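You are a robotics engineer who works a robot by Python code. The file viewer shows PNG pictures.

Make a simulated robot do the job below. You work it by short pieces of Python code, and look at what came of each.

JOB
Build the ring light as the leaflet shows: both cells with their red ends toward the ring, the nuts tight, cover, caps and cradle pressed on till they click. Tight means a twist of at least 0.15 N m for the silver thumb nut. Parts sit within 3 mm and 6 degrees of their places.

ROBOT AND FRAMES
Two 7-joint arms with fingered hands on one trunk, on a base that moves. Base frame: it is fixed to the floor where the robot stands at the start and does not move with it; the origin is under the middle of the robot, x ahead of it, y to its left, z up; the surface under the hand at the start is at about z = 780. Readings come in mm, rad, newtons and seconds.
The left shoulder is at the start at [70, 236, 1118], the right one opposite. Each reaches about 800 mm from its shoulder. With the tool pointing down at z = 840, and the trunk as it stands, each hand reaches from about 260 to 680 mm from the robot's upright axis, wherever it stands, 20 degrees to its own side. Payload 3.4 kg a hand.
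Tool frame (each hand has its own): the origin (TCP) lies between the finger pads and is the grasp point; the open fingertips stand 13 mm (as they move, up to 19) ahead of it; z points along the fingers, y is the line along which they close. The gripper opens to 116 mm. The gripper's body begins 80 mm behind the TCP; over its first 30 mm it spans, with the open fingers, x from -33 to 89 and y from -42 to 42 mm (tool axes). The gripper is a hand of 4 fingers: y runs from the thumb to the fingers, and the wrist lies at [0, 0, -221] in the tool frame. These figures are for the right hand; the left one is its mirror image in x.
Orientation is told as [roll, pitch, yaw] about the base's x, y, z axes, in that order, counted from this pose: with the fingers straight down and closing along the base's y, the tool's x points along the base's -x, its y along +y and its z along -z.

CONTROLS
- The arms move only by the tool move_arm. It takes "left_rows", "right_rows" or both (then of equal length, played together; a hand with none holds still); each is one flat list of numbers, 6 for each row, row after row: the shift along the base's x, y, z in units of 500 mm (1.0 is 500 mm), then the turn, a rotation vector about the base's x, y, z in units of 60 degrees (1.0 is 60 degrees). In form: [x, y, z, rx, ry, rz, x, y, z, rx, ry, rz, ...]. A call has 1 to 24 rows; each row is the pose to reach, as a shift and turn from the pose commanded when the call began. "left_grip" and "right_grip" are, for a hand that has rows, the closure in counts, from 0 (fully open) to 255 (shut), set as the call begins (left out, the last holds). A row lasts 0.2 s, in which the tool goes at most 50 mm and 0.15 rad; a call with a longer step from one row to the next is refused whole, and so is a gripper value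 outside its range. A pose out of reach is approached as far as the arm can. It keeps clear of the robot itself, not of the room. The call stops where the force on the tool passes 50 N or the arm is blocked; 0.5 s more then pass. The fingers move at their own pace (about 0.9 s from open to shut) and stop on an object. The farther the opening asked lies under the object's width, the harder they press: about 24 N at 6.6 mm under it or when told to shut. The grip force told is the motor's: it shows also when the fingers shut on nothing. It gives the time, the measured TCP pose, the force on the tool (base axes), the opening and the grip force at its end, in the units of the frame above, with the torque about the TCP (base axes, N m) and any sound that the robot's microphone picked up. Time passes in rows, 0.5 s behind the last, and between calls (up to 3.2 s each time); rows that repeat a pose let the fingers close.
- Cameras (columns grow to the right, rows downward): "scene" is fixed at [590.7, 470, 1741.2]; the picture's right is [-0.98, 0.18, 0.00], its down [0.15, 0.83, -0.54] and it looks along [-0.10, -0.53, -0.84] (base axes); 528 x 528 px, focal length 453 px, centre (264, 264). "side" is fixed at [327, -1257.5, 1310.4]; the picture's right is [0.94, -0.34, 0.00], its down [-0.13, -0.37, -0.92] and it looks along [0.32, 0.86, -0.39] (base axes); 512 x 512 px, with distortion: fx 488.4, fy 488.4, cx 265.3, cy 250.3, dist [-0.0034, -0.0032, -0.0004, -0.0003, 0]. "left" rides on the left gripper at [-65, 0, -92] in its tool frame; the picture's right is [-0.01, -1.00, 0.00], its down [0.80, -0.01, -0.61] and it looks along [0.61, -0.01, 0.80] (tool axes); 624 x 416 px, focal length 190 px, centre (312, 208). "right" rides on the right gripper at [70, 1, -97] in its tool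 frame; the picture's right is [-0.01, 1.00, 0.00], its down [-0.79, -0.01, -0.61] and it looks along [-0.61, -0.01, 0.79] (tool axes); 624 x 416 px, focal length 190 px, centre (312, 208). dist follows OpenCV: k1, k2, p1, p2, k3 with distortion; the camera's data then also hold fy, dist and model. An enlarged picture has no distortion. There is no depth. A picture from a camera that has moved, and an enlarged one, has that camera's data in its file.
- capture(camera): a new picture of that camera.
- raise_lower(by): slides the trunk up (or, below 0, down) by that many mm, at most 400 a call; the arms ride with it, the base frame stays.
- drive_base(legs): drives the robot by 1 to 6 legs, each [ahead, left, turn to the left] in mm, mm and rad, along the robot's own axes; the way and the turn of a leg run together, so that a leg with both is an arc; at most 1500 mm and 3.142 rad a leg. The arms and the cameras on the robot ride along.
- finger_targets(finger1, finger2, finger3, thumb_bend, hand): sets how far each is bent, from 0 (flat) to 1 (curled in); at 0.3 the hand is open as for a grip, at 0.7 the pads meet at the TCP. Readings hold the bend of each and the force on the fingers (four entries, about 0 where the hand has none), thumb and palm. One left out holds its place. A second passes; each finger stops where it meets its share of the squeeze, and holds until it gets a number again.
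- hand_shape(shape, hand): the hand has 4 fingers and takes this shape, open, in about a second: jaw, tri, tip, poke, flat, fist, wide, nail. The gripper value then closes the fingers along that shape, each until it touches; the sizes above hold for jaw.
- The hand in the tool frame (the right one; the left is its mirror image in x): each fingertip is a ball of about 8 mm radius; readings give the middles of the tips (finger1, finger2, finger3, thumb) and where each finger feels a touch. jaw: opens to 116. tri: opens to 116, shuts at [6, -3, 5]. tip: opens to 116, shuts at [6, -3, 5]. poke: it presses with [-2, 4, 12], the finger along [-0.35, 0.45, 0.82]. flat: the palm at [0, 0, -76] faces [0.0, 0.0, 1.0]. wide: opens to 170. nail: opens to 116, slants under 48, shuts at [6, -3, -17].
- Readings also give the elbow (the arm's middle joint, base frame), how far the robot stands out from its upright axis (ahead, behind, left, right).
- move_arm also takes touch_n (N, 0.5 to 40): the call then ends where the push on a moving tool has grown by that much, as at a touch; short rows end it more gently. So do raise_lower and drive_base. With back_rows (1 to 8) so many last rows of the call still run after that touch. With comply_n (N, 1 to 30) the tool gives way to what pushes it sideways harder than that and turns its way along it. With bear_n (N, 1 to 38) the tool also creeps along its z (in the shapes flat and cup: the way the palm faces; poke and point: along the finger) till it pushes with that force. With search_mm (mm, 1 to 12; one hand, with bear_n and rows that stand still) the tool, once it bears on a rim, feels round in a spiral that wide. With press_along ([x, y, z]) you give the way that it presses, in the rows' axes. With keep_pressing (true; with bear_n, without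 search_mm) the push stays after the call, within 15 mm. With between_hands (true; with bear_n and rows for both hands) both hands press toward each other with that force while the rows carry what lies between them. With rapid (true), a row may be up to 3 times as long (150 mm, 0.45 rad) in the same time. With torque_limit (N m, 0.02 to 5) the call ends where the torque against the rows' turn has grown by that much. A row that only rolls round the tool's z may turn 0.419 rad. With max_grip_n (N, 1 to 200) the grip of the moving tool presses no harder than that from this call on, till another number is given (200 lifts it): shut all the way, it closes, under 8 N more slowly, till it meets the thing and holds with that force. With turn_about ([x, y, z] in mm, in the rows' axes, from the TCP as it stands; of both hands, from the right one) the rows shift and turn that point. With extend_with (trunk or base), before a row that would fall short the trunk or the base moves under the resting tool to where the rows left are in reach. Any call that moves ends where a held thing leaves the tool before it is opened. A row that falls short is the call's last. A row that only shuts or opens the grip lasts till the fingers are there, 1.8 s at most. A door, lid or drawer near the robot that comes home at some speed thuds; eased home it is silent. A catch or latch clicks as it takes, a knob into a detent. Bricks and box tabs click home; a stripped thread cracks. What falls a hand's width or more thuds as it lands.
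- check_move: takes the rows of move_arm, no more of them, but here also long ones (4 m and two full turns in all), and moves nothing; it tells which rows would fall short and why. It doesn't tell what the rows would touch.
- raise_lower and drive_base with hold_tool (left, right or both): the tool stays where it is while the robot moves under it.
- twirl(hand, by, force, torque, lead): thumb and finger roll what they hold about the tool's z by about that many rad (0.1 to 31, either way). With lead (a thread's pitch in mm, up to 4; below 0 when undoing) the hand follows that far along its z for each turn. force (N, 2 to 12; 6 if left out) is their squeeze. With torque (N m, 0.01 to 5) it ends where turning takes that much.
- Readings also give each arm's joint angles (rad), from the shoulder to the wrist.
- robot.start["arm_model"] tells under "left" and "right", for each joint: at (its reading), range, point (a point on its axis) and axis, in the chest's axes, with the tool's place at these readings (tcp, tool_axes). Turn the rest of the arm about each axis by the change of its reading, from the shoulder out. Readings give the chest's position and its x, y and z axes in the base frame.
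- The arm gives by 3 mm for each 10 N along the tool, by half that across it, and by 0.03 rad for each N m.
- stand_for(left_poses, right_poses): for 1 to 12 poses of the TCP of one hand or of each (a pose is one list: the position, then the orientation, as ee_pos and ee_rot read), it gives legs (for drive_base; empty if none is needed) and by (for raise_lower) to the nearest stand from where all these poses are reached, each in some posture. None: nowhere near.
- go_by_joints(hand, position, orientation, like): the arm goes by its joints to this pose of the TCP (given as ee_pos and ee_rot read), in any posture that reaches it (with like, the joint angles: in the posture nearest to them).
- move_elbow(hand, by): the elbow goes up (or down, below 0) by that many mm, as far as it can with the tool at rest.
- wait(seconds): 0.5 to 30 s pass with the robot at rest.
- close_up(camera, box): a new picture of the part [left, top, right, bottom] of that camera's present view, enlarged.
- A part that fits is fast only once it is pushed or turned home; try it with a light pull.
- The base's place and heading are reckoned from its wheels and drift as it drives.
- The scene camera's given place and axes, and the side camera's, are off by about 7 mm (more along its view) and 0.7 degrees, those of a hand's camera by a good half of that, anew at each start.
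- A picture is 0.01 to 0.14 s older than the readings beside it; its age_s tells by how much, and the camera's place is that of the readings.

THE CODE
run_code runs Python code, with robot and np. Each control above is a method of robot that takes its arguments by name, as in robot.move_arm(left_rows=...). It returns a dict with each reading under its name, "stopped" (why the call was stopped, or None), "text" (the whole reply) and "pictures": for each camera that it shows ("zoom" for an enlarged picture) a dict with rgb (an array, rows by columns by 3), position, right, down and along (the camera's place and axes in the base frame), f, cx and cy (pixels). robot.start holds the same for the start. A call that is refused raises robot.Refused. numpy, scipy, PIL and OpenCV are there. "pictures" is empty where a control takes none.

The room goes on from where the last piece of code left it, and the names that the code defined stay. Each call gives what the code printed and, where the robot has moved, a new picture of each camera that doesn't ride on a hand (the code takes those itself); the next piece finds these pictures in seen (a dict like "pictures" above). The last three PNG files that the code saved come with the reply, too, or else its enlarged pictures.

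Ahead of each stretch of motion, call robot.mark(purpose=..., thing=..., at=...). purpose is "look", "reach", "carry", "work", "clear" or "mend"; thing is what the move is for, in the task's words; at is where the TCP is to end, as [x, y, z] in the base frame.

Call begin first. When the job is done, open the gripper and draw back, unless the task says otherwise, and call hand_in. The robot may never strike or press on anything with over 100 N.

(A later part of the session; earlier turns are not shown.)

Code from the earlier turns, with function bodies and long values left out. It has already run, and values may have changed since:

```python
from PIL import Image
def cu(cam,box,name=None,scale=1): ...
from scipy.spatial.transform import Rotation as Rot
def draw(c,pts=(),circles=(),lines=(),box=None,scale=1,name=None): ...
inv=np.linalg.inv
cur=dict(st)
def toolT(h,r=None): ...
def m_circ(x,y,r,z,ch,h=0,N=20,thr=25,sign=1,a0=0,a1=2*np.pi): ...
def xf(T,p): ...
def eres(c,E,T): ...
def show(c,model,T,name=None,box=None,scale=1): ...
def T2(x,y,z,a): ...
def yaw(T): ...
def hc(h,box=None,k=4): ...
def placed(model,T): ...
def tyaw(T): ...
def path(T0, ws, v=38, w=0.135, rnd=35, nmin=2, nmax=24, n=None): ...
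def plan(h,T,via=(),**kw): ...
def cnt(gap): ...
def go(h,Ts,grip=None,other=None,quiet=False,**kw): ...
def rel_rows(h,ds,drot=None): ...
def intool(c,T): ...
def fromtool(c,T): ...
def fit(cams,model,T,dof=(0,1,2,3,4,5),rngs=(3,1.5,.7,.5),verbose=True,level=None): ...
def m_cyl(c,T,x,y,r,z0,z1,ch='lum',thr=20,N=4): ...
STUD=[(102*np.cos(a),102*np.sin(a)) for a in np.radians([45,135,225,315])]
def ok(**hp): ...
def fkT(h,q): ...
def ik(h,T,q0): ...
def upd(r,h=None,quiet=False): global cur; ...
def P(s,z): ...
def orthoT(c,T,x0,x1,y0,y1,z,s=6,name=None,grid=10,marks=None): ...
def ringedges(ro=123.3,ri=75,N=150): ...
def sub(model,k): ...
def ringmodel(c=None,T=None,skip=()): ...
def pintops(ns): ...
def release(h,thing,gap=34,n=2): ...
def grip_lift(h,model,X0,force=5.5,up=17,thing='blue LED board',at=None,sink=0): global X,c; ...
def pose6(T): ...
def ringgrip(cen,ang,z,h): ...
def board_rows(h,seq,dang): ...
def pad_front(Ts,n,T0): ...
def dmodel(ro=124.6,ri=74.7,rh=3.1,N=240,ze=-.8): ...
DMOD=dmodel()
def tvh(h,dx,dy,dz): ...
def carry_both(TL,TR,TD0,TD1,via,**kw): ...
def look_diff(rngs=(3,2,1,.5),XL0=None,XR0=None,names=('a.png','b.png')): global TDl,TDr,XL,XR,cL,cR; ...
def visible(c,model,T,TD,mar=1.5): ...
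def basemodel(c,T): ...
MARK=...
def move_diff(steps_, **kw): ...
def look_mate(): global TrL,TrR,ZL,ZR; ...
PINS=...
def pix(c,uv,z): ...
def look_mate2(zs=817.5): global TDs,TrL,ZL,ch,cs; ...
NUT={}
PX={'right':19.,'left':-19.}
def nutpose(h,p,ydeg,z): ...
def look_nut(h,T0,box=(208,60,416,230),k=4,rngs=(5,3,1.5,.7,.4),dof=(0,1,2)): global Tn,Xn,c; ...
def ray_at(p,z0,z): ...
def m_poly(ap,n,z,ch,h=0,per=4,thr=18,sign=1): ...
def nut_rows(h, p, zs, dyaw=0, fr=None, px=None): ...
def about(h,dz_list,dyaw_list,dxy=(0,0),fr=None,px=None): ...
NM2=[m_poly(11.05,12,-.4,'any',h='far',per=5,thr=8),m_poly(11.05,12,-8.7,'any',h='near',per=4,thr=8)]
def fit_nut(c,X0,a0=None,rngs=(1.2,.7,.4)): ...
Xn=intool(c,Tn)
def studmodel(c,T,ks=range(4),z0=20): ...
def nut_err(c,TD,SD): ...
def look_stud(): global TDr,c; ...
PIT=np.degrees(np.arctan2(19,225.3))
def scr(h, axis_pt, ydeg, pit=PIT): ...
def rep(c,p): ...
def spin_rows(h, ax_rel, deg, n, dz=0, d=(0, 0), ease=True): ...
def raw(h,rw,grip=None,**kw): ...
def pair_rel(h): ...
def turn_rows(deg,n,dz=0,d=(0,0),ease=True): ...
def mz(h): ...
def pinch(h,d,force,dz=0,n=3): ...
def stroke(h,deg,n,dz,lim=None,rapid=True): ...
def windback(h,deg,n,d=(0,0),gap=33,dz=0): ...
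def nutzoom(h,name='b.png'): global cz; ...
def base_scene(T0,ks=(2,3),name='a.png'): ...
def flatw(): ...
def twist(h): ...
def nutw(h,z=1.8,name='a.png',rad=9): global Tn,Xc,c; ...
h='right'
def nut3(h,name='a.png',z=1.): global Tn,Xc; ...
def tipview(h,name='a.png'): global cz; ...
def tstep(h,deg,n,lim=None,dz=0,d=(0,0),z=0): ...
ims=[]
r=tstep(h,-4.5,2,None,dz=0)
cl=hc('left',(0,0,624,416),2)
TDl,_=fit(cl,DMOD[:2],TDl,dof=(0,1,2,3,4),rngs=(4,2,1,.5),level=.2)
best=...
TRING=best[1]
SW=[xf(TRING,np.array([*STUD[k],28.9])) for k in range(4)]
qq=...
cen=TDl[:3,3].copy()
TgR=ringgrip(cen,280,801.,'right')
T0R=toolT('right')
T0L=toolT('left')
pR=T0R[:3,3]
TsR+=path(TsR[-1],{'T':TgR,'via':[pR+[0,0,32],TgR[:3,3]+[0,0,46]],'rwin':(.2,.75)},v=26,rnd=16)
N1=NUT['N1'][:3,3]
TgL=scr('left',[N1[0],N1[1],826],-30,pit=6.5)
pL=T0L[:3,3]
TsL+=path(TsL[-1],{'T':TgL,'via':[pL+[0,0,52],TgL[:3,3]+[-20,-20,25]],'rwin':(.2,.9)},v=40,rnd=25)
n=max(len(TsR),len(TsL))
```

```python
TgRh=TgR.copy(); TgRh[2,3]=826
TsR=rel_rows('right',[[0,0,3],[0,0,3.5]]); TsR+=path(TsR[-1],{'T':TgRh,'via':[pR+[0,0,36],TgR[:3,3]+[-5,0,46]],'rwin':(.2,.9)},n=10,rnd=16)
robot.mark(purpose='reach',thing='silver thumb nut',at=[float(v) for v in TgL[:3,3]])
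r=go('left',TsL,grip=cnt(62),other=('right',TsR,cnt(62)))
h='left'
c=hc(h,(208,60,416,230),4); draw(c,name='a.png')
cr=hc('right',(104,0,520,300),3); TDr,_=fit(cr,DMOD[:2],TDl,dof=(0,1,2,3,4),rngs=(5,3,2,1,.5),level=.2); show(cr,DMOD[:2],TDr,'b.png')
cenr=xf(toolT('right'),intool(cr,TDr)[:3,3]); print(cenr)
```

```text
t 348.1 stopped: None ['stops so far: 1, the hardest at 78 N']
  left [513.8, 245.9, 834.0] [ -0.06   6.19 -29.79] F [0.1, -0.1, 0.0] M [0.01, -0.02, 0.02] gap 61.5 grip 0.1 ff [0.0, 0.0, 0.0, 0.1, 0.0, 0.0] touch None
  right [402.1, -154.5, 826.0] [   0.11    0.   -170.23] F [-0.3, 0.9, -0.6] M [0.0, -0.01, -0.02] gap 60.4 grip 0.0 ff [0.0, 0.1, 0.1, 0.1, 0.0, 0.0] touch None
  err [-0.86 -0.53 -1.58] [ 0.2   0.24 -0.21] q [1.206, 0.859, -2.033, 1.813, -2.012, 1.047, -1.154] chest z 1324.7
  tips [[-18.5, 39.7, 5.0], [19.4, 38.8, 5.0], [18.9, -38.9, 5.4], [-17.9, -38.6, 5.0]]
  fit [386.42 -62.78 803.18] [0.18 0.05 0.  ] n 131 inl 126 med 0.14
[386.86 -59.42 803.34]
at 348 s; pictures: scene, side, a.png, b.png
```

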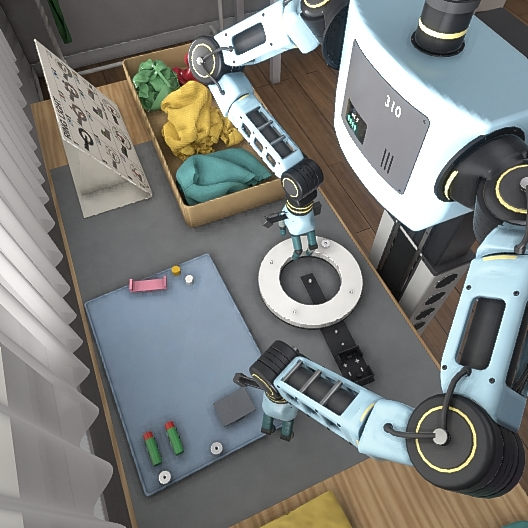

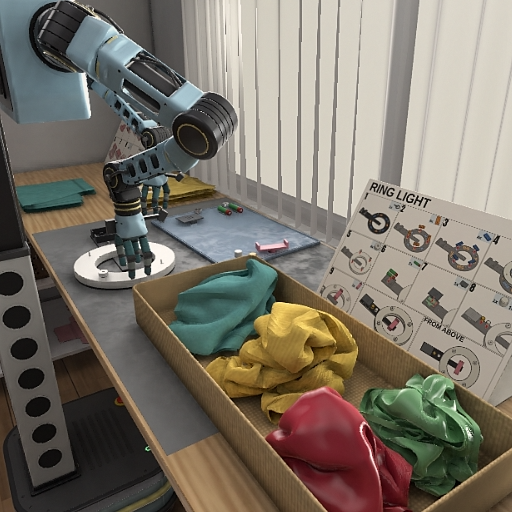

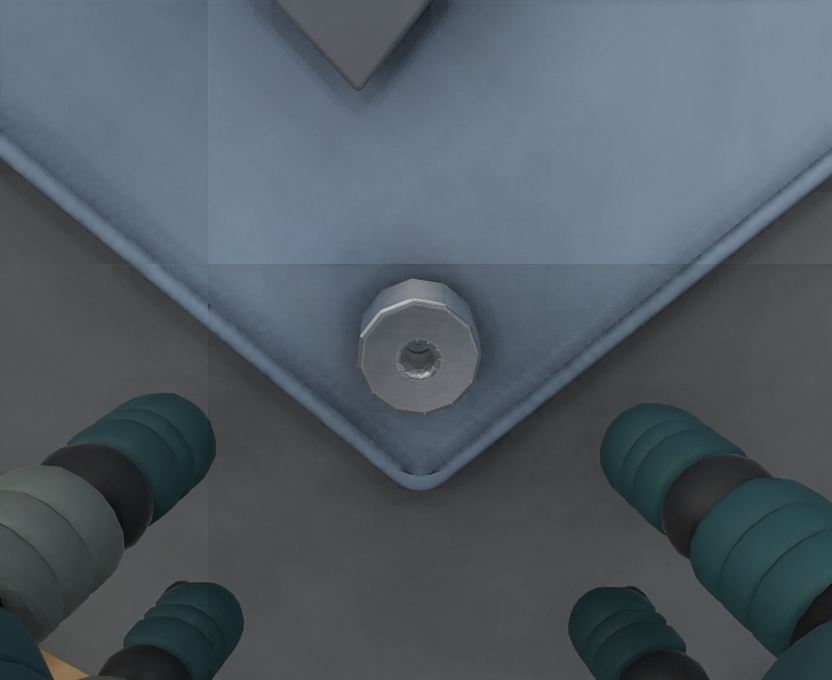

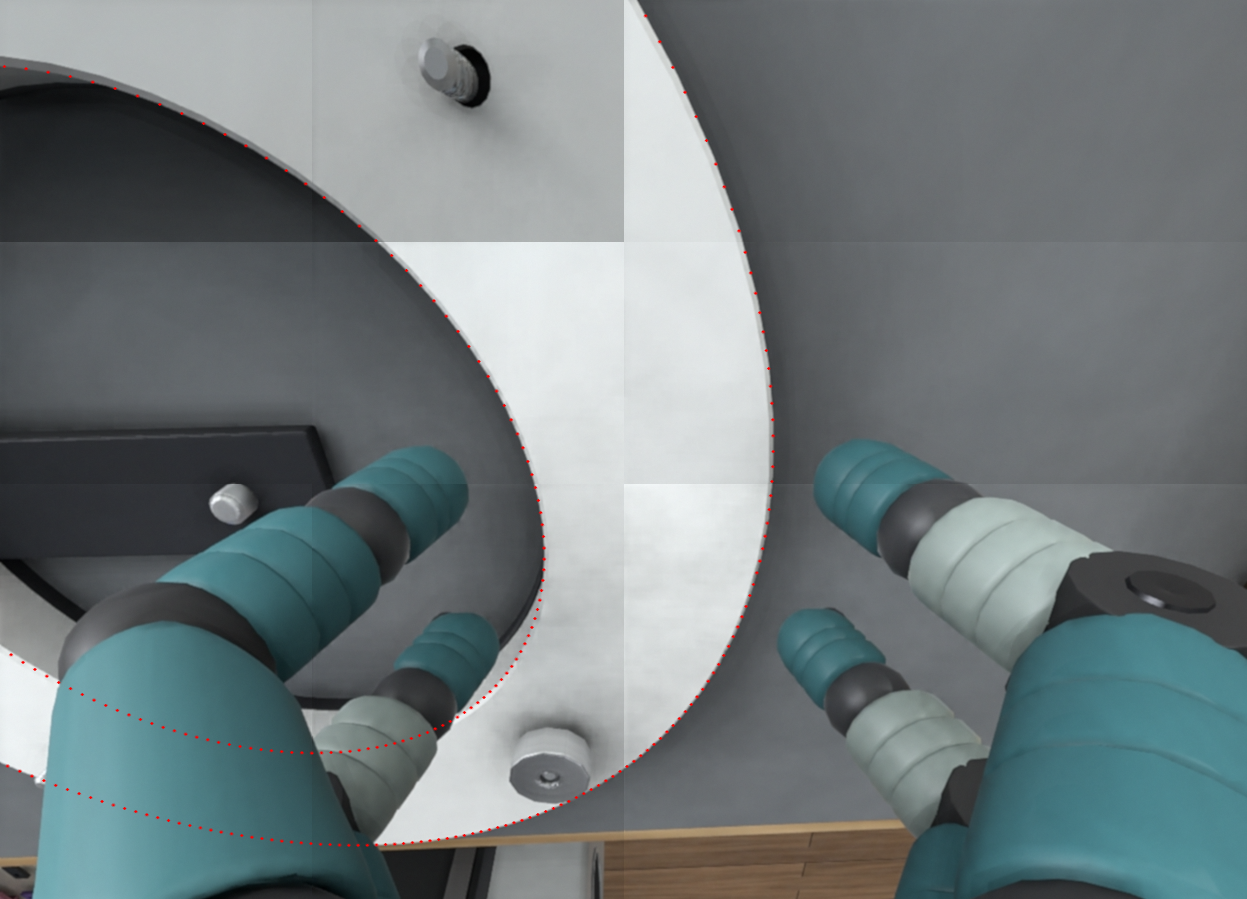

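```python
def find_nut(c,p0,dof=(0,1,5),rngs=(4,2,1,.6,.4)):
    best=None
    for a in np.radians(np.arange(0,30,5)):
        T,E=fit(c,NM2,T2(*p0,a),dof=dof,rngs=rngs,verbose=False); r_=eres(c,E[0],T); sc=(abs(r_)<.8).sum()
        if best is None or sc>best[0]: best=(sc,T,len(r_))
    print('  nut',best[1][:3,3],'flat',(np.degrees(yaw(best[1]))%30).round(1),best[0],best[2],'in tool',intool(c,best[1])[:3,3]); return best[1]
Tn=find_nut(c,N1); Tn3=find_nut(c,Tn[:3,3],dof=(0,1,2,5),rngs=(1,.6,.4))
Tf=T2(Tn[0,3],Tn[1,3],0,np.radians(-30))
orthoT(c,Tf,-60,50,-55,55,790.8,s=8,name='a.png',marks=[(0,0),(0,22),(0,-22),(-38,22),(-38,-22),(-38,0)]);
print(fromtool(c,np.eye(4))[:3,3],toolT(h)[:3,3])
```

```text
nut [531.9  236.55 800.  ] flat 25.0 32 53 in tool [-23.42  -1.22  30.  ]
  nut [530.87 237.03 797.65] flat 22.3 43 54 in tool [-22.55  -1.31  32.46]
[515.15 247.55 832.38] [513.8 245.9 834. ]
at 348 s; pictures: a.png
```

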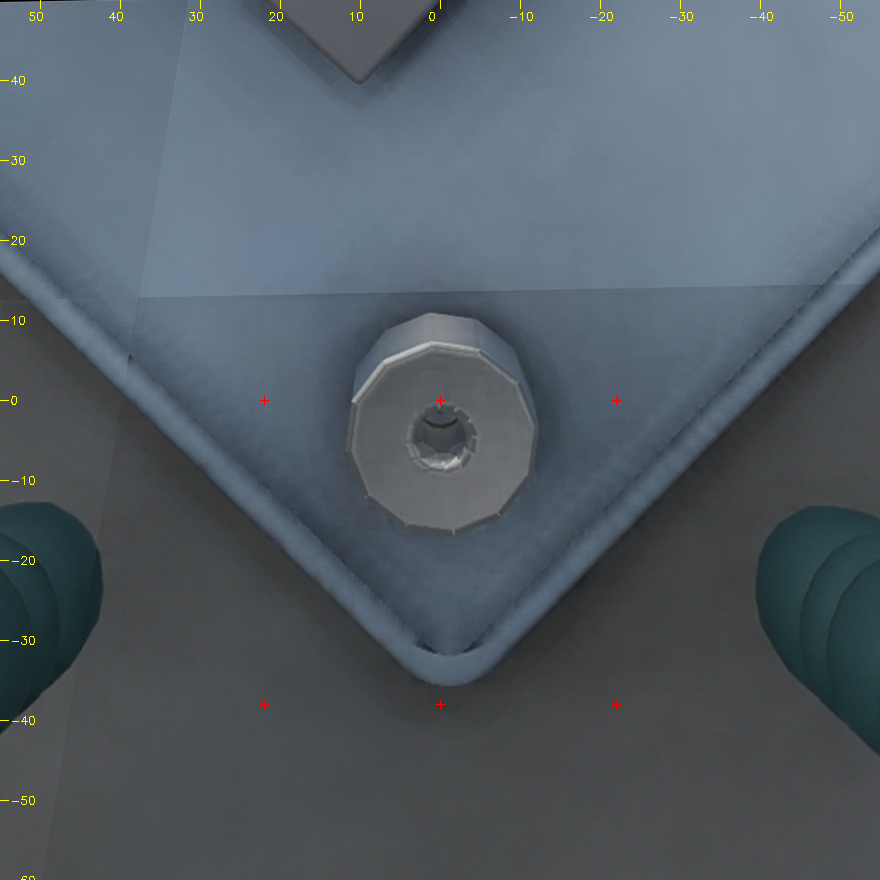

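```python
def pairT(h,c,p,z,ydeg,pit=PIT):
    T=scr(h,[p[0],p[1],z],ydeg,pit); T[:3,3]+=toolT(h)[:3,3]-fromtool(c,np.eye(4))[:3,3]; return T
def flat_yaw(Tn,near):
    f=np.degrees(yaw(Tn)); return near+((f-near+15)%30-15)
ya=flat_yaw(Tn3,-30); print(ya)
Tg=pairT(h,c,Tn[:3,3],804.5,-34,6.5); T0=toolT(h); T1=Tg.copy(); T1[2,3]=T0[2,3]-5; T2_=Tg.copy(); T2_[2,3]+=8
TgR=ringgrip(cenr,279,801.,'right'); TR1=TgR.copy(); TR1[2,3]=822; TR2=TgR.copy(); TR2[2,3]=810
robot.mark(purpose='reach',thing='silver thumb nut',at=[float(v) for v in Tg[:3,3]-[0,0,6]])
r=go('left',[T1,T2_,Tg],grip=cnt(30),other=('right',[TR1,TR2,TgR],None))
c=hc(h,(208,90,416,230),4); Tn=find_nut(c,Tn[:3,3]); tipview(h,'a.png');
```

```text
-37.70235746978027
t 349.2 stopped: None ['stops so far: 1, the hardest at 78 N']
  left [515.2, 244.5, 812.8] [  0.23   6.93 -33.75] F [0.0, -0.1, -0.6] M [0.03, 0.0, -0.02] gap 29.5 grip 0.1 ff [0.0, 0.0, 0.1, 0.1, 0.0, 0.0] touch None
  right [403.7, -154.7, 800.2] [   0.11   -0.06 -170.74] F [0.2, 0.1, 0.8] M [0.0, -0.01, 0.0] gap 60.4 grip 0.0 ff [0.0, 0.0, 0.0, 0.0, 0.0, 0.0] touch None
  err [ 0.05  0.59 -0.26] [-0.43 -0.23 -0.23] q [1.168, 0.799, -2.046, 1.738, -2.032, 1.021, -1.206] chest z 1324.6
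  tips [[-19.5, 22.2, 3.6], [18.2, 22.2, 4.3], [18.7, -22.7, 3.9], [-19.6, -23.3, 5.4]]
  nut [531.15 236.11 800.  ] flat 22.7 36 50 in tool [-19.68   1.48   7.85]
at 349 s; pictures: scene, side, a.png
```

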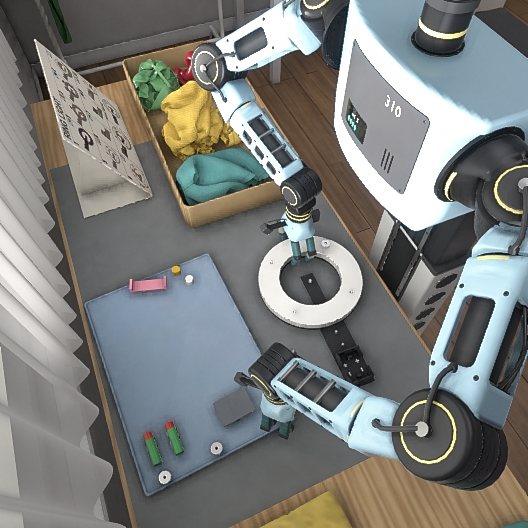

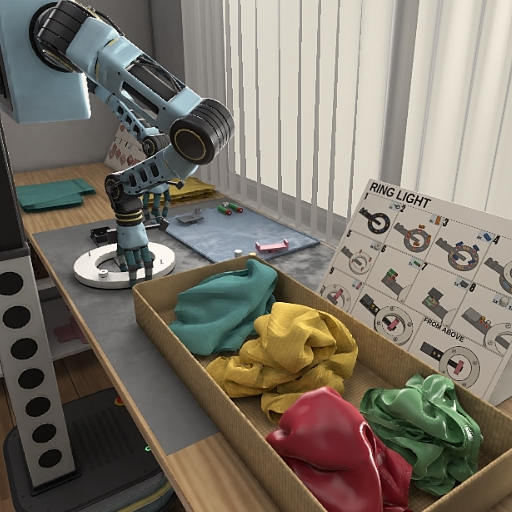

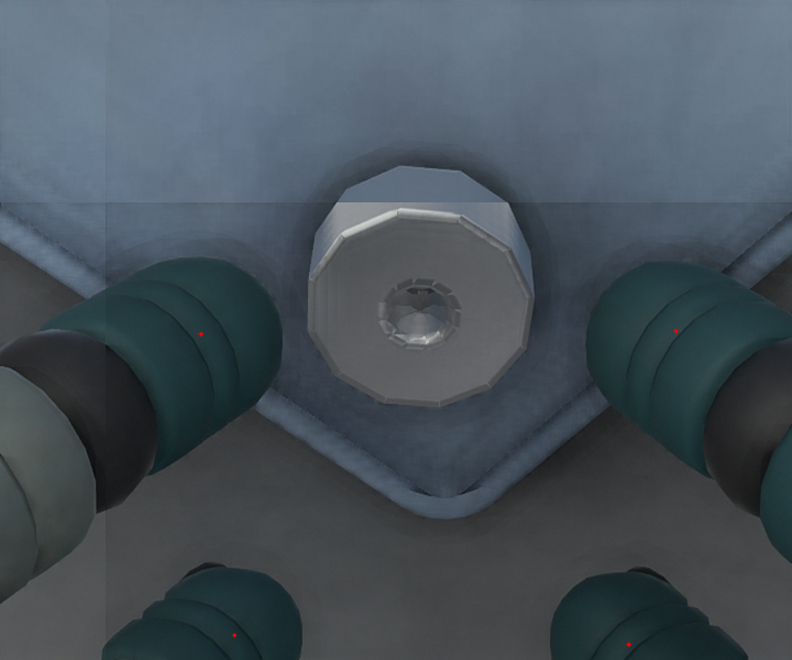

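```python
dd=toolT(h)[:3,:3]@[-.6,1.6,0]; dx,dy=dd[0]/500,dd[1]/500
r=raw(h,[dx,dy,-3/500,0,0,0, dx,dy,-6/500,0,0,0, dx,dy,-8/500,0,0,0, dx,dy,-10/500,0,0,0, dx,dy,-9/500,0,0,0],touch_n=1.5,back_rows=1)
c=hc(h,(208,90,416,230),4); Tn=find_nut(c,Tn[:3,3]); tipview(h,'a.png');
```

```text
t 350.7 stopped: stopped in row 5 (left hand): the force on the tool changed by as much as was asked; the commanded pose now lies on the row's line, as far along as the tool got ['stops so far: 1, the hardest at 78 N']
  left [515.8, 244.5, 804.0] [  0.29   6.88 -33.69] F [-0.4, -0.3, 0.5] M [0.01, -0.02, 0.03] gap 31.8 grip 0.1 ff [0.0, 0.0, 0.0, 0.1, 0.0, 0.0] touch None
  q [1.152, 0.785, -2.044, 1.707, -2.03, 1.005, -1.216] tips [[-19.6, 22.7, 3.2], [19.0, 22.9, 4.0], [19.1, -23.8, 4.1], [-19.5, -22.8, 4.1]]
  nut [531.25 236.   800.  ] flat 21.6 31 55 in tool [-17.15  -0.49   2.31]
at 351 s; pictures: scene, side, a.png
```

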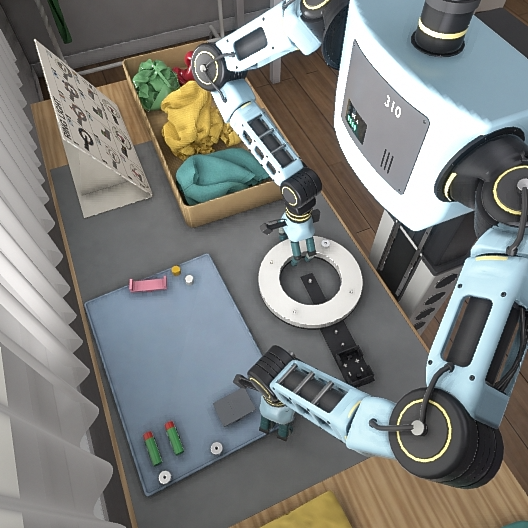

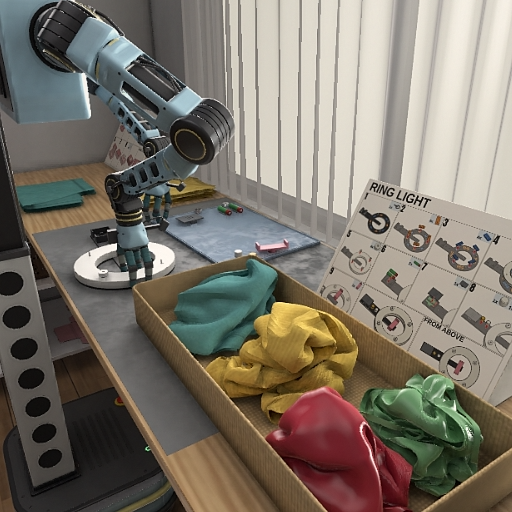

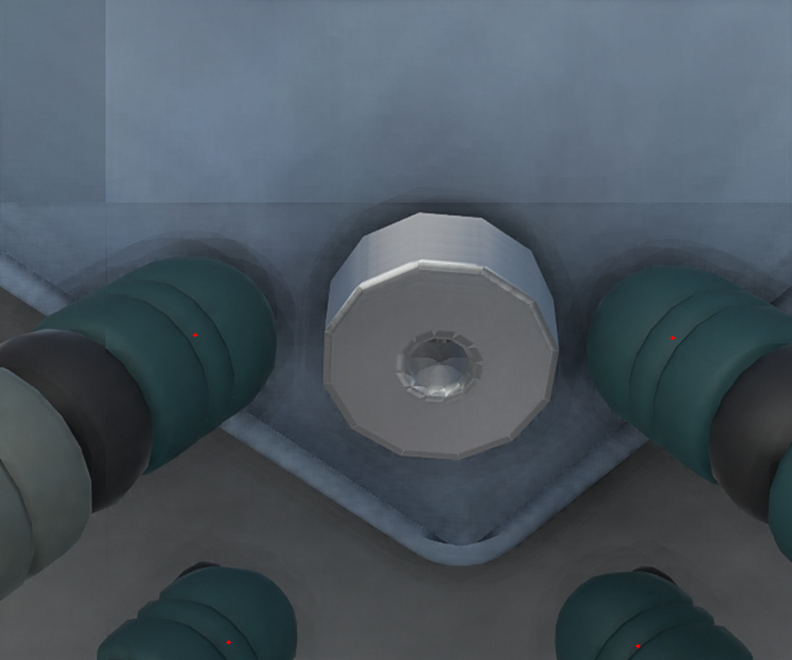

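```python
r=robot.move_arm(left_rows=[0.]*12+[0,0,-.6/500,0,0,0]*2,left_grip=255,right_rows=[0.]*24,right_grip=255,max_grip_n=8); upd(r); print(r['left_fingertips'])
tipview(h,'a.png');
if min(r['left_finger forces'][0],r['left_finger forces'][4])>2:
    robot.mark(purpose='carry',thing='silver thumb nut',at=[float(SW[0][0]),float(SW[0][1]),822.])
    r=raw(h,[0,0,5/500,0,0,0, 0,0,14/500,0,0,0, 0,0,26/500,0,0,0],max_grip_n=10); tipview(h,'b.png')
```

```text
t 352.6 stopped: None ['stops so far: 1, the hardest at 78 N']
  left [515.5, 244.8, 803.6] [  0.4    6.99 -33.75] F [0.0, 0.4, 0.8] M [-0.02, 0.03, -0.01] gap 13.1 grip 7.2 ff [6.5, 0.1, 0.0, 0.0, 6.5, 0.0] touch [[-19.4, 12.4, 3.5], None, None, [-18.1, -9.1, 4.0]]
  right [403.8, -155.0, 800.0] [   0.11   -0.06 -170.68] F [-0.4, -0.1, 0.6] M [-0.02, 0.02, 0.02] gap 45.8 grip 7.9 ff [7.2, 7.0, 6.6, 0.0, 6.8, 0.0] touch [[18.4, 27.9, 4.6], [-18.6, 28.1, 3.6], [-20.2, -24.2, 5.5], [19.9, -23.3, 3.8]]
[[-19.1, 18.4, 3.9], [18.4, 6.5, 3.4], [19.3, -6.9, 4.6], [-18.9, -15.5, 3.9]]
t 353.7 stopped: None ['stops so far: 1, the hardest at 78 N']
  left [517.4, 246.7, 828.5] [  0.4    6.82 -33.69] F [0.3, -0.2, -0.1] M [0.01, 0.0, 0.03] gap 11.8 grip 10.0 ff [8.6, 0.1, 0.0, 0.0, 8.5, 0.1] touch [[-18.7, 12.9, 3.2], None, None, [-18.7, -10.6, 4.2]]
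  q [1.197, 0.833, -2.035, 1.787, -2.019, 1.052, -1.211] tips [[-19.1, 18.4, 3.9], [19.0, 4.5, 4.4], [19.3, -6.9, 4.6], [-19.2, -15.3, 4.2]]
at 354 s; pictures: scene, side, a.png, b.png
```

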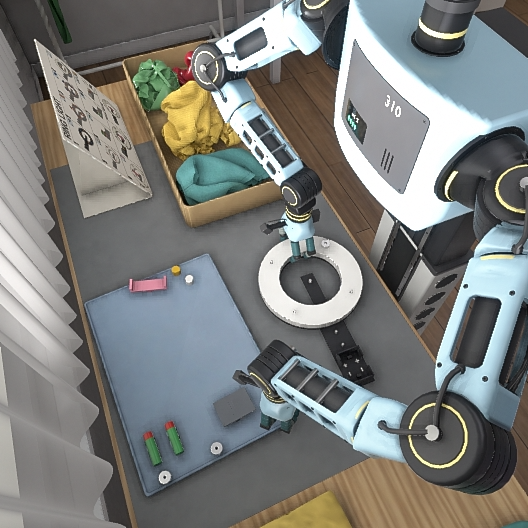

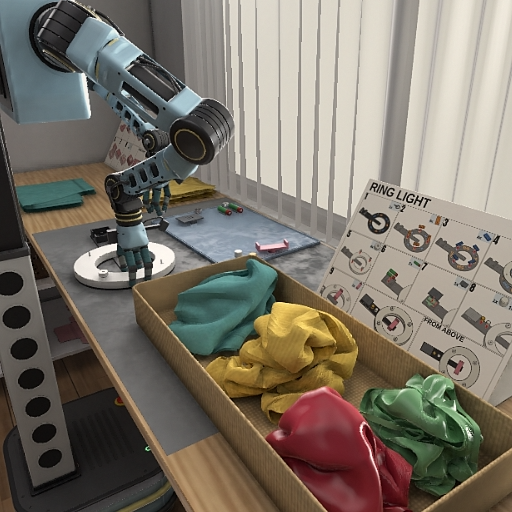

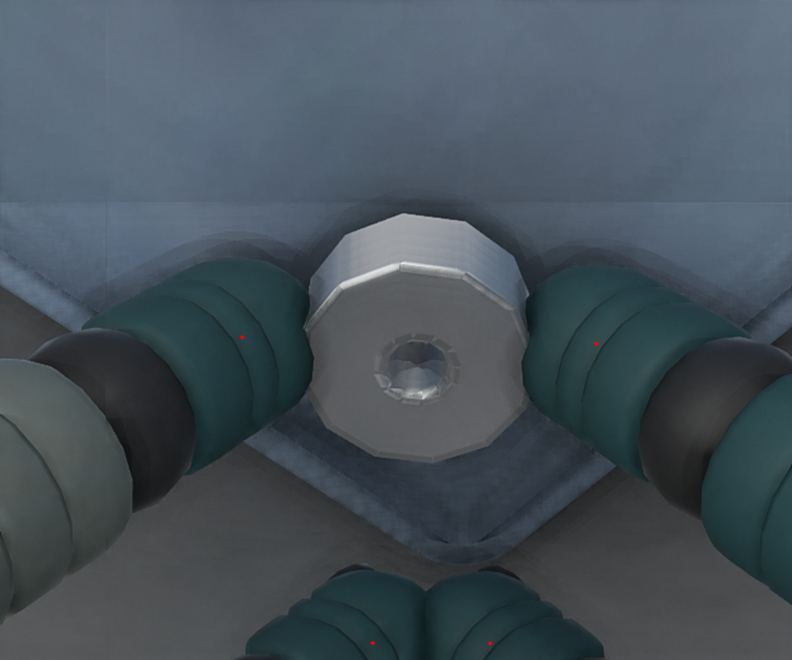

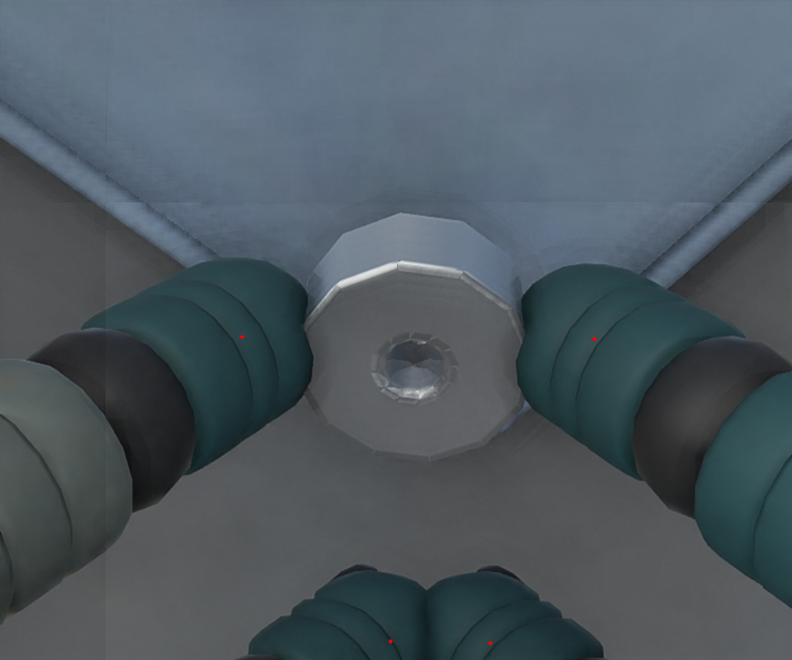

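```python
def held_nut(h,z=1.2,pit=None,x=None):
    global c,Xn
    c=hc(h,(208,90,416,230),4); Tt=fromtool(c,np.eye(4)); p=xf(Tt,np.array([PX[h]*.96 if x is None else x,.8,z]))
    T=find_nut(c,p,rngs=(2,1,.6,.4)); Xn=intool(c,T); show(c,NM2,T,'b.png'); return T
Tn=held_nut(h)
def nutT(h,p,ydeg):
    # tool pose that puts the held nut's top centre at p with its axis upright, the tool's yaw being ydeg
    Ti=inv(Xn); a=np.radians(ydeg)-tyaw(Ti); return T2(p[0],p[1],p[2],a)@Ti
Tg=nutT(h,SW[0]+[0,0,26+12.6],116); p0=toolT(h)[:3,3]
Ts=plan(h,Tg,via=[p0+[-25,-25,28]],v=24,w=.145,dyaw=np.radians(116+33.7)); print(len(Ts),ok(left=Ts),Tg[:3,3])
if len(Ts)<=24:
    r=go(h,Ts); Tn=held_nut(h)
    c=hc(h,(104,0,520,270),3); TDr,_=fit(c,DMOD[:2],TDl,dof=(0,1,2,3,4),rngs=(5,3,2,1,.5),level=.2); show(c,DMOD[:2],TDr,'a.png')
```

```text
nut [532.01 239.32 822.62] flat 22.6 25 44 in tool [-17.61   1.65   1.28]
21 ok [312.13 -15.97 855.77]
t 358.3 stopped: None ['stops so far: 1, the hardest at 78 N']
  left [312.5, -16.3, 855.9] [  0.     6.82 115.85] F [-0.8, 0.2, -0.2] M [0.01, 0.01, -0.01] gap 11.8 grip 9.9 ff [8.5, 0.0, 0.0, 0.0, 8.6, 0.1] touch [[-18.8, 12.6, 4.7], None, None, [-17.5, -9.9, 4.0]]
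  err [-0.37  0.33 -0.13] [-0.21  0.28  0.11] q [0.532, 0.443, -1.948, 2.194, -2.868, 1.496, 2.183] chest z 1325.4
  tips [[-19.1, 18.4, 3.9], [19.0, 4.5, 4.4], [19.3, -6.9, 4.6], [-19.2, -15.3, 4.2]]
  nut [302.74  -3.23 852.15] flat 17.2 29 47 in tool [-17.42   1.94   1.3 ]
  fit [386.57 -62.42 802.64] [-0.11 -0.18  0.  ] n 139 inl 127 med 0.18
at 358 s; pictures: scene, side, b.png, a.png
```

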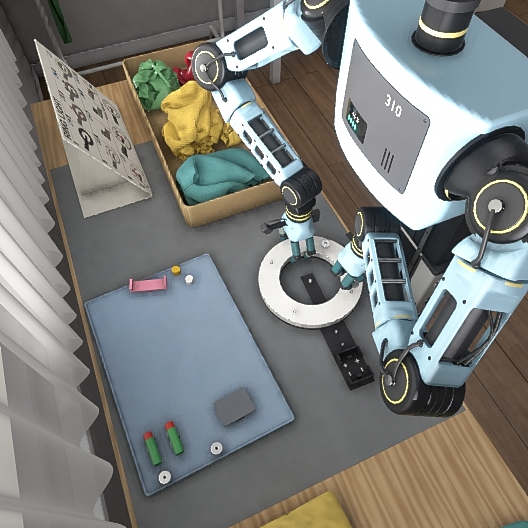

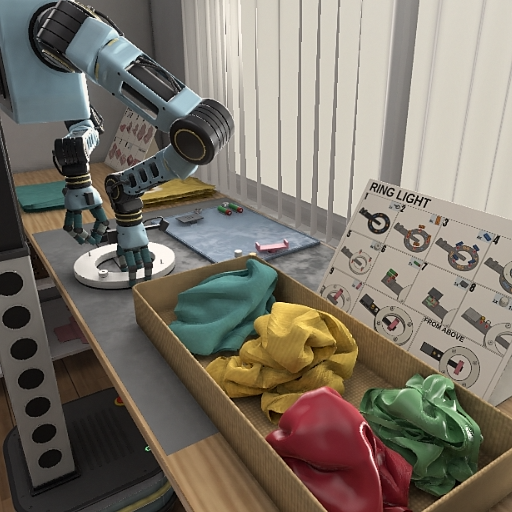

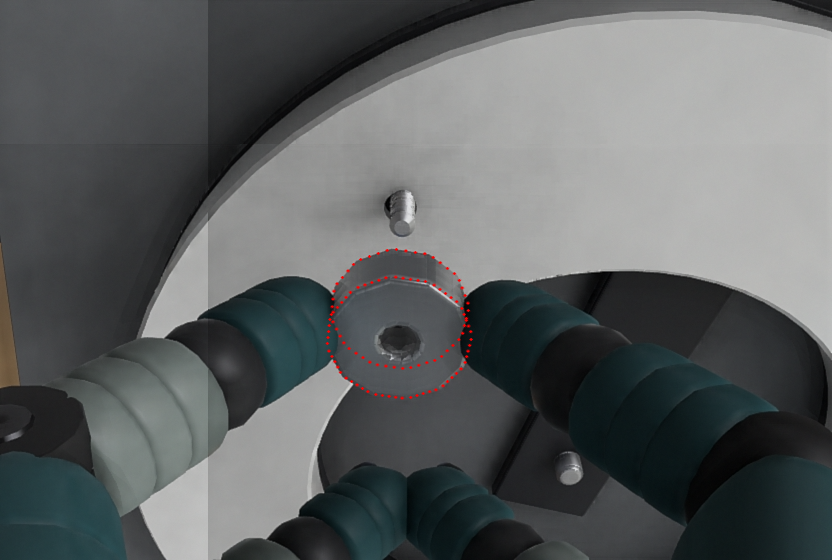

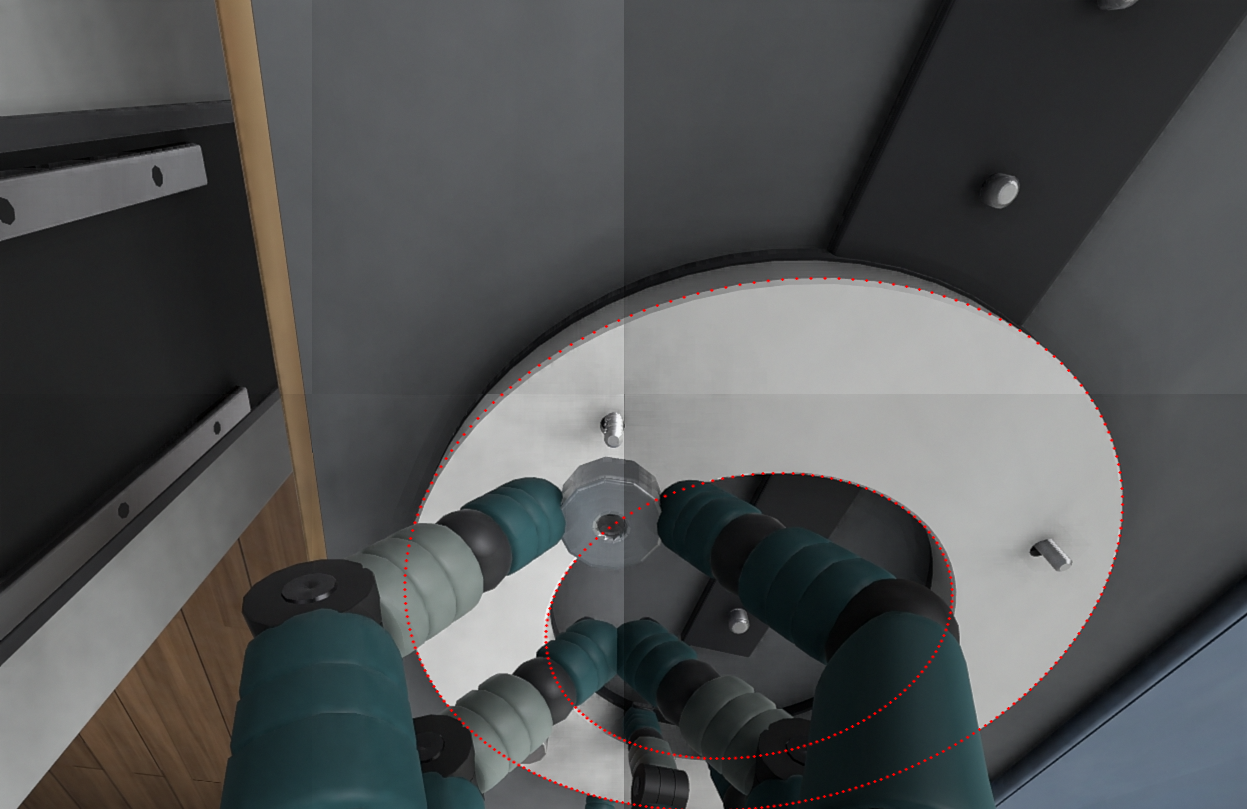

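```python
def stud_tip(c,TD,guess,name=None):
    z=xf(TD,np.array([*xf(inv(TD),guess)[:2],11.35]))[2]; best=None
    m=[m_circ(0,0,2.45,-1.0,'any',h='far',N=24,thr=10)]+m_cyl(c,T2(guess[0],guess[1],z,0),0,0,2.5,-8,-1.6,N=10,ch='any',thr=10)
    for dx in(-2,0,2):
        for dy in(-2,0,2):
            try: T,E=fit(c,m,T2(guess[0]+dx,guess[1]+dy,z,0),dof=(0,1),rngs=(1.5,1,.5,.3),verbose=False)
            except Exception: continue
            sc=(abs(eres(c,E[0],T))<.8).sum()
            if best is None or sc>best[0]: best=(sc,T)
    print('  stud',best[1][:3,3],best[0]); return best[1],m
cz=hc(h,(258,128,360,196),6); TDz=fromtool(cz,intool(c,TDr))
g=SW[0]+np.r_[TDr[:2,3]-TDl[:2,3],0]
Ts_,m=stud_tip(cz,TDz,g)
Tt=fromtool(cz,np.eye(4)); Tn=find_nut(cz,xf(Tt,np.array([-17.6,1.8,1.5])),rngs=(1,.6,.4,.3)); Xn=intool(cz,Tn)
Tn3=find_nut(cz,Tn[:3,3],dof=(0,1,2,5),rngs=(.6,.4,.3))
hole=[m_circ(0,0,3.9,0,'any',N=24)]
show(cz,placed(m,Ts_)+placed(NM2+hole,Tn),np.eye(4),'a.png',scale=2); SD=xf(inv(TDz),Ts_[:3,3]); print(SD,Ts_[:3,3]-Tn[:3,3])
```

```text
stud [302.81  -3.11 813.62] 26
  nut [302.78  -3.32 851.93] flat 17.5 22 46 in tool [-17.35   1.95   1.53]
  nut [302.54  -2.84 852.94] flat 17.5 33 38 in tool [-17.76   1.96   0.46]
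[-83.73  59.29  11.35] [  0.03   0.21 -38.31]
at 358 s; pictures: a.png
```

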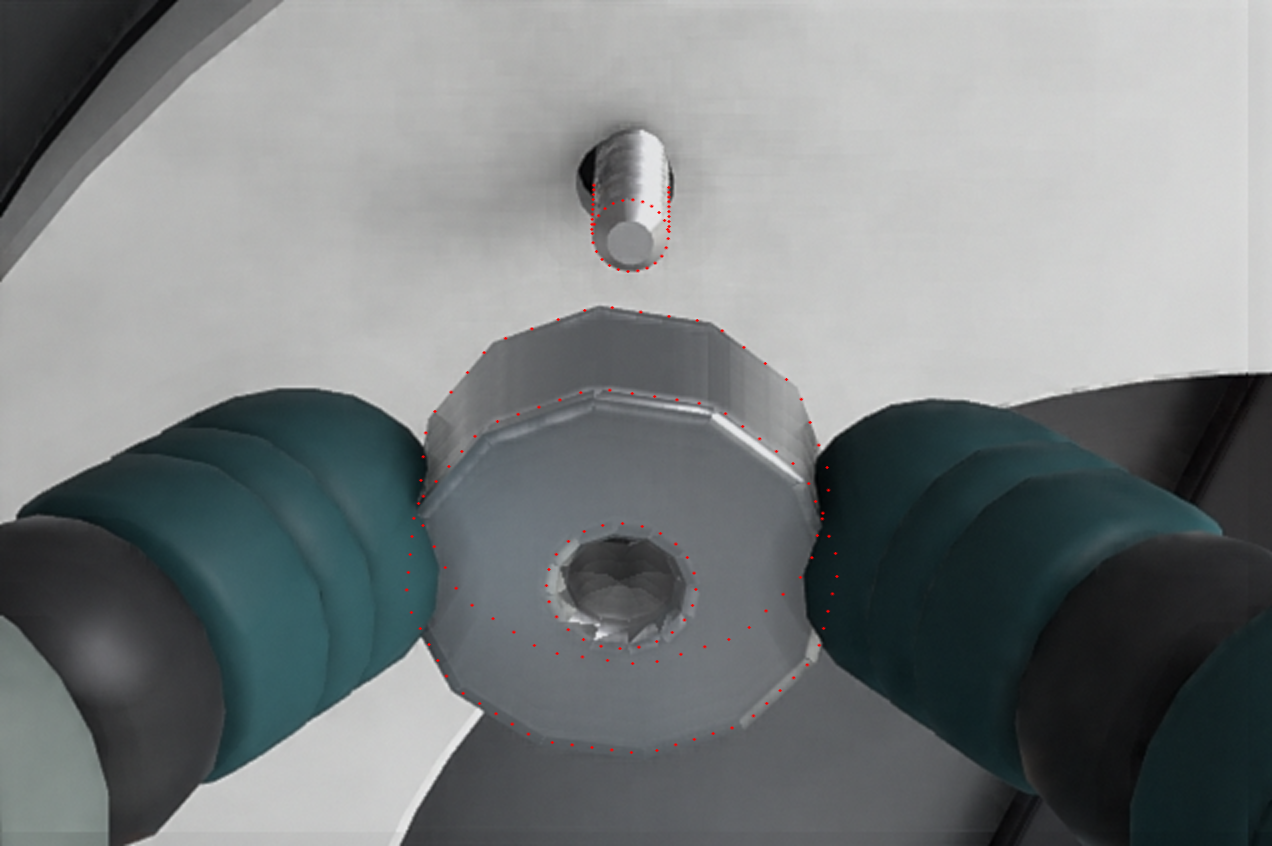

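```python
Xn=intool(cz,Tn3)
def stud_err(h,name='a.png'):
    global c,TDr
    c=hc(h,(104,0,520,270),3); TDr,_=fit(c,DMOD[:2],TDr,dof=(0,1,2,3,4),rngs=(4,2,1,.5),level=.2)
    Tn_=fromtool(c,Xn); e=xf(TDr,SD)-xf(Tn_,np.array([0,0,-12.6])); print('  stud tip - nut bottom',e)
    if name: show(c,placed(DMOD[:2],TDr)+placed(NM2,Tn_),np.eye(4),name)
    return e
e=stud_err(h,None)
r=go(h,rel_rows(h,[[e[0],e[1],-12],[e[0],e[1],e[2]+2.5]])); e=stud_err(h)
```

```text
fit [386.57 -62.42 802.64] [-0.11 -0.18  0.  ] n 139 inl 127 med 0.18
  stud tip - nut bottom [  0.27  -0.26 -26.73]
t 359.1 stopped: None ['stops so far: 1, the hardest at 78 N']
  left [311.9, -17.6, 834.1] [  0.11   6.65 115.79] F [-0.5, -0.1, -0.1] M [-0.02, 0.0, 0.03] gap 11.8 grip 9.6 ff [8.6, 0.0, 0.0, 0.0, 8.7, 0.0] touch [[-19.0, 12.2, 4.6], None, None, [-17.8, -10.1, 3.9]]
  err [ 0.87  1.04 -2.43] [-0.11 -0.18  0.07] q [0.557, 0.419, -1.998, 2.115, -2.868, 1.421, 2.213] chest z 1324.6
  tips [[-19.1, 18.4, 3.9], [19.0, 4.5, 4.4], [19.3, -6.9, 4.6], [-19.2, -15.3, 4.2]]
  fit [385.79 -61.76 802.94] [-0.11 -0.17  0.  ] n 108 inl 99 med 0.15
  stud tip - nut bottom [ 0.59  0.72 -4.56]
at 359 s; pictures: scene, side, a.png
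```

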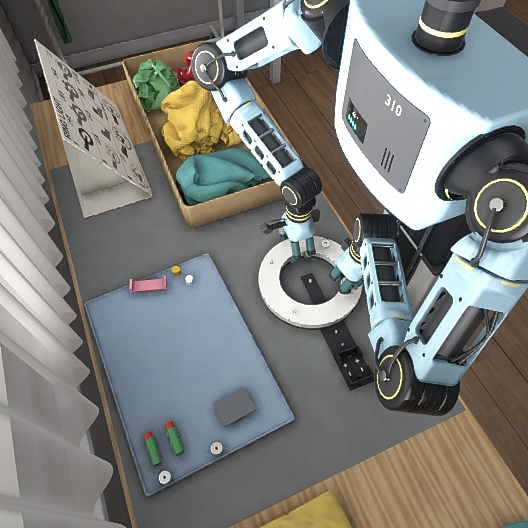

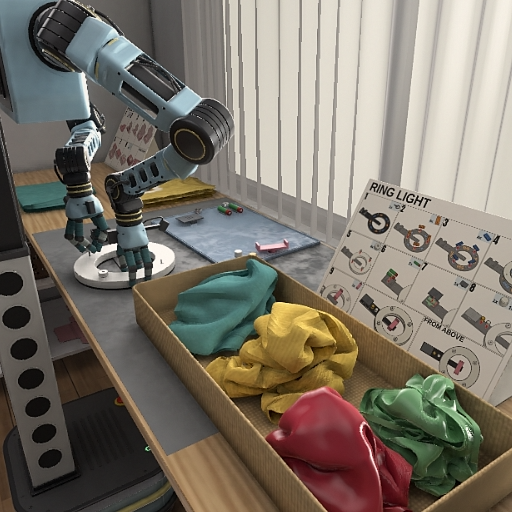

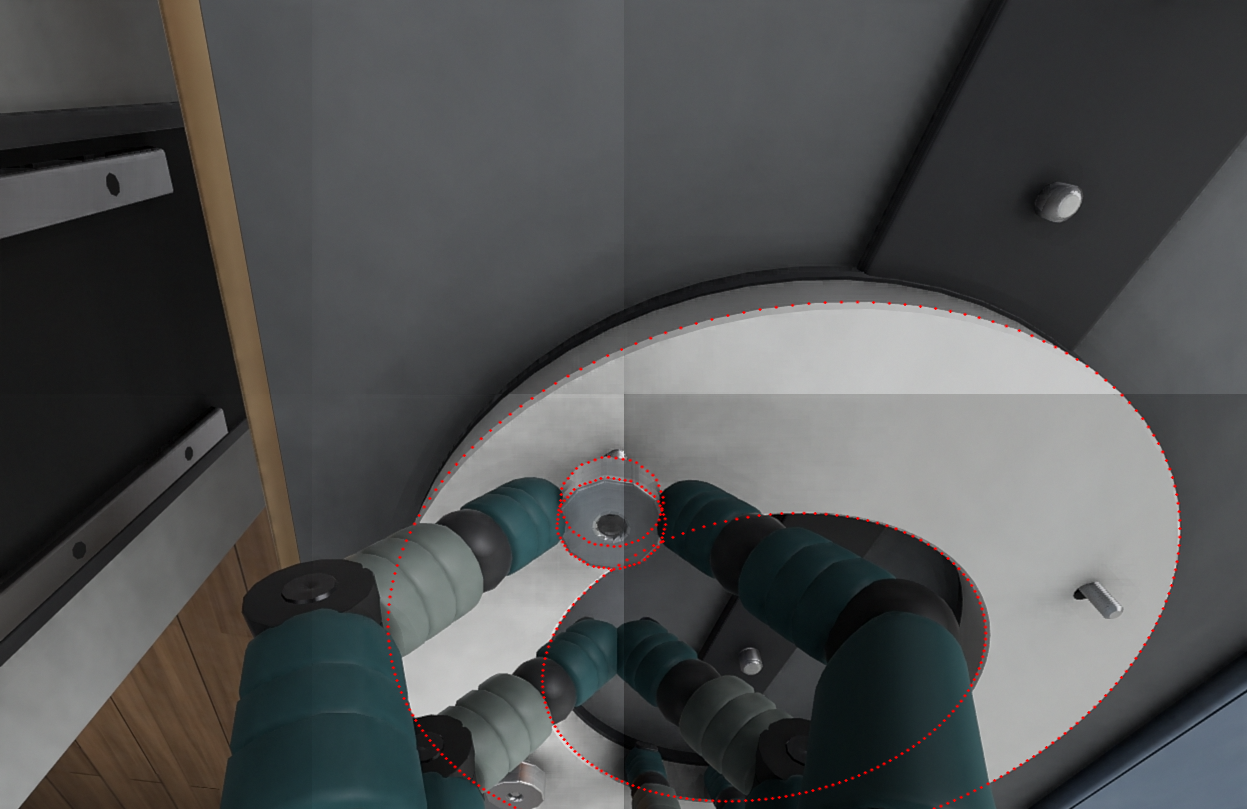

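```python
r=go(h,rel_rows(h,[[e[0],e[1],-2],[e[0],e[1],-6],[e[0],e[1],-10],[e[0],e[1],-13],[e[0],e[1],-16.5]]),touch_n=2.5); e=stud_err(h,None); tipview(h,'a.png')
cr=hc('right',(200,200,304,270),6); draw(cr,scale=1.5,name='b.png');
```

```text
t 360.3 stopped: stopped in row 4 (left hand): the force on the tool changed by as much as was asked; the commanded pose now lies on the row's line, as far along as the tool got ['stops so far: 1, the hardest at 78 N']
  left [312.1, -16.1, 829.0] [  0.11   6.7  115.79] F [0.1, 0.5, -0.3] M [-0.01, -0.02, 0.0] gap 11.9 grip 10.3 ff [8.6, 0.0, 0.0, 0.1, 9.1, 0.0] touch [[-18.7, 13.1, 4.2], None, None, [-18.1, -9.9, 3.3]]
  err [  0.39  -0.78 -11.4 ] [0.05 0.02 0.  ] q [0.571, 0.412, -2.016, 2.1, -2.864, 1.401, 2.227] chest z 1324.5
  tips [[-19.1, 18.4, 3.9], [19.0, 4.5, 4.4], [19.3, -6.9, 4.6], [-18.1, -14.5, 4.3]]
  fit [386.44 -62.81 801.95] [-0.14 -0.15  0.  ] n 104 inl 101 med 0.12
  stud tip - nut bottom [0.38 0.22 0.26]
at 360 s; pictures: scene, side, a.png, b.png
```

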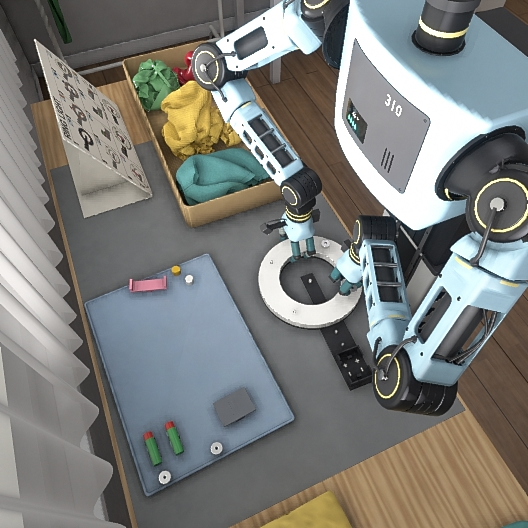

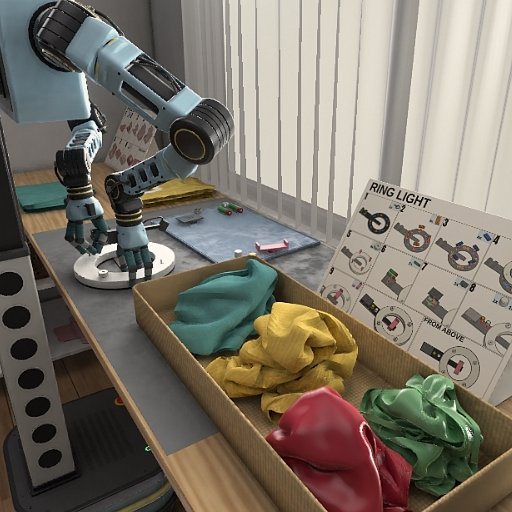

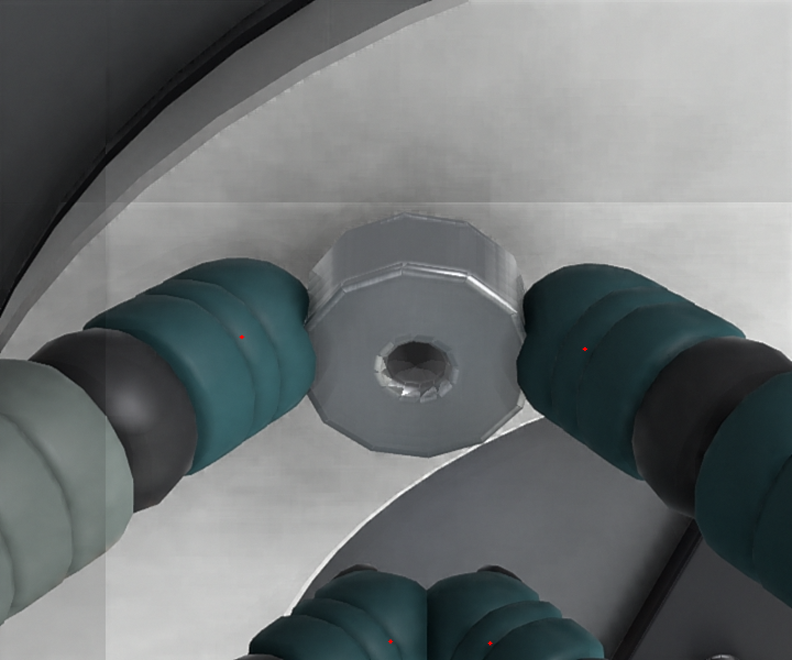

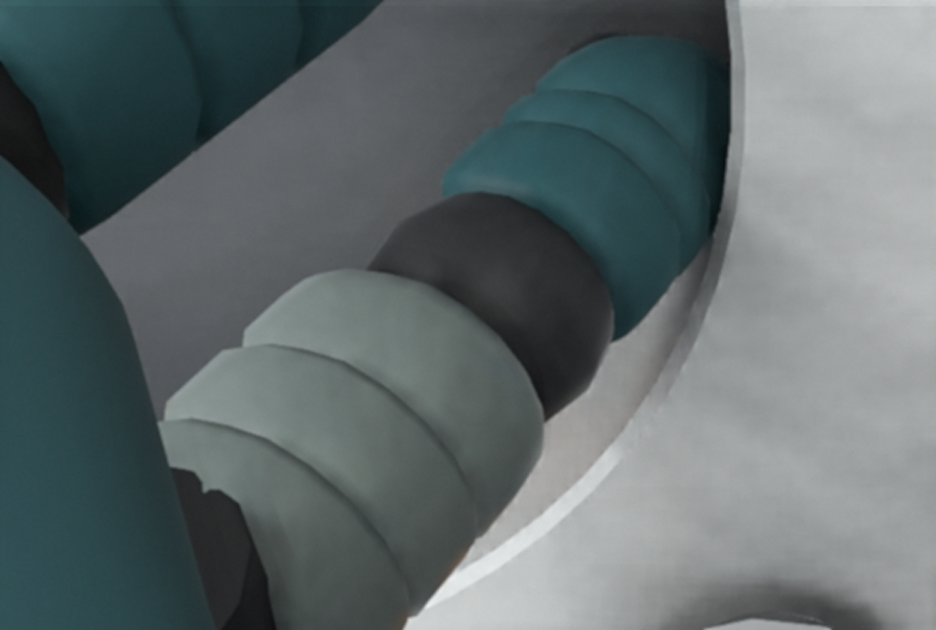

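```python
cr=hc('right',(0,150,312,416),3); draw(cr,pts=[SW[0]],name='b.png')
cz=cu('side',(70,215,130,275)); draw(cz,scale=1.8,name='a.png')
cs=cu('scene',(320,250,380,310)); draw(cs,scale=1.8,name='c.png');
```

```text
at 360 s; pictures: b.png, a.png, c.png
```

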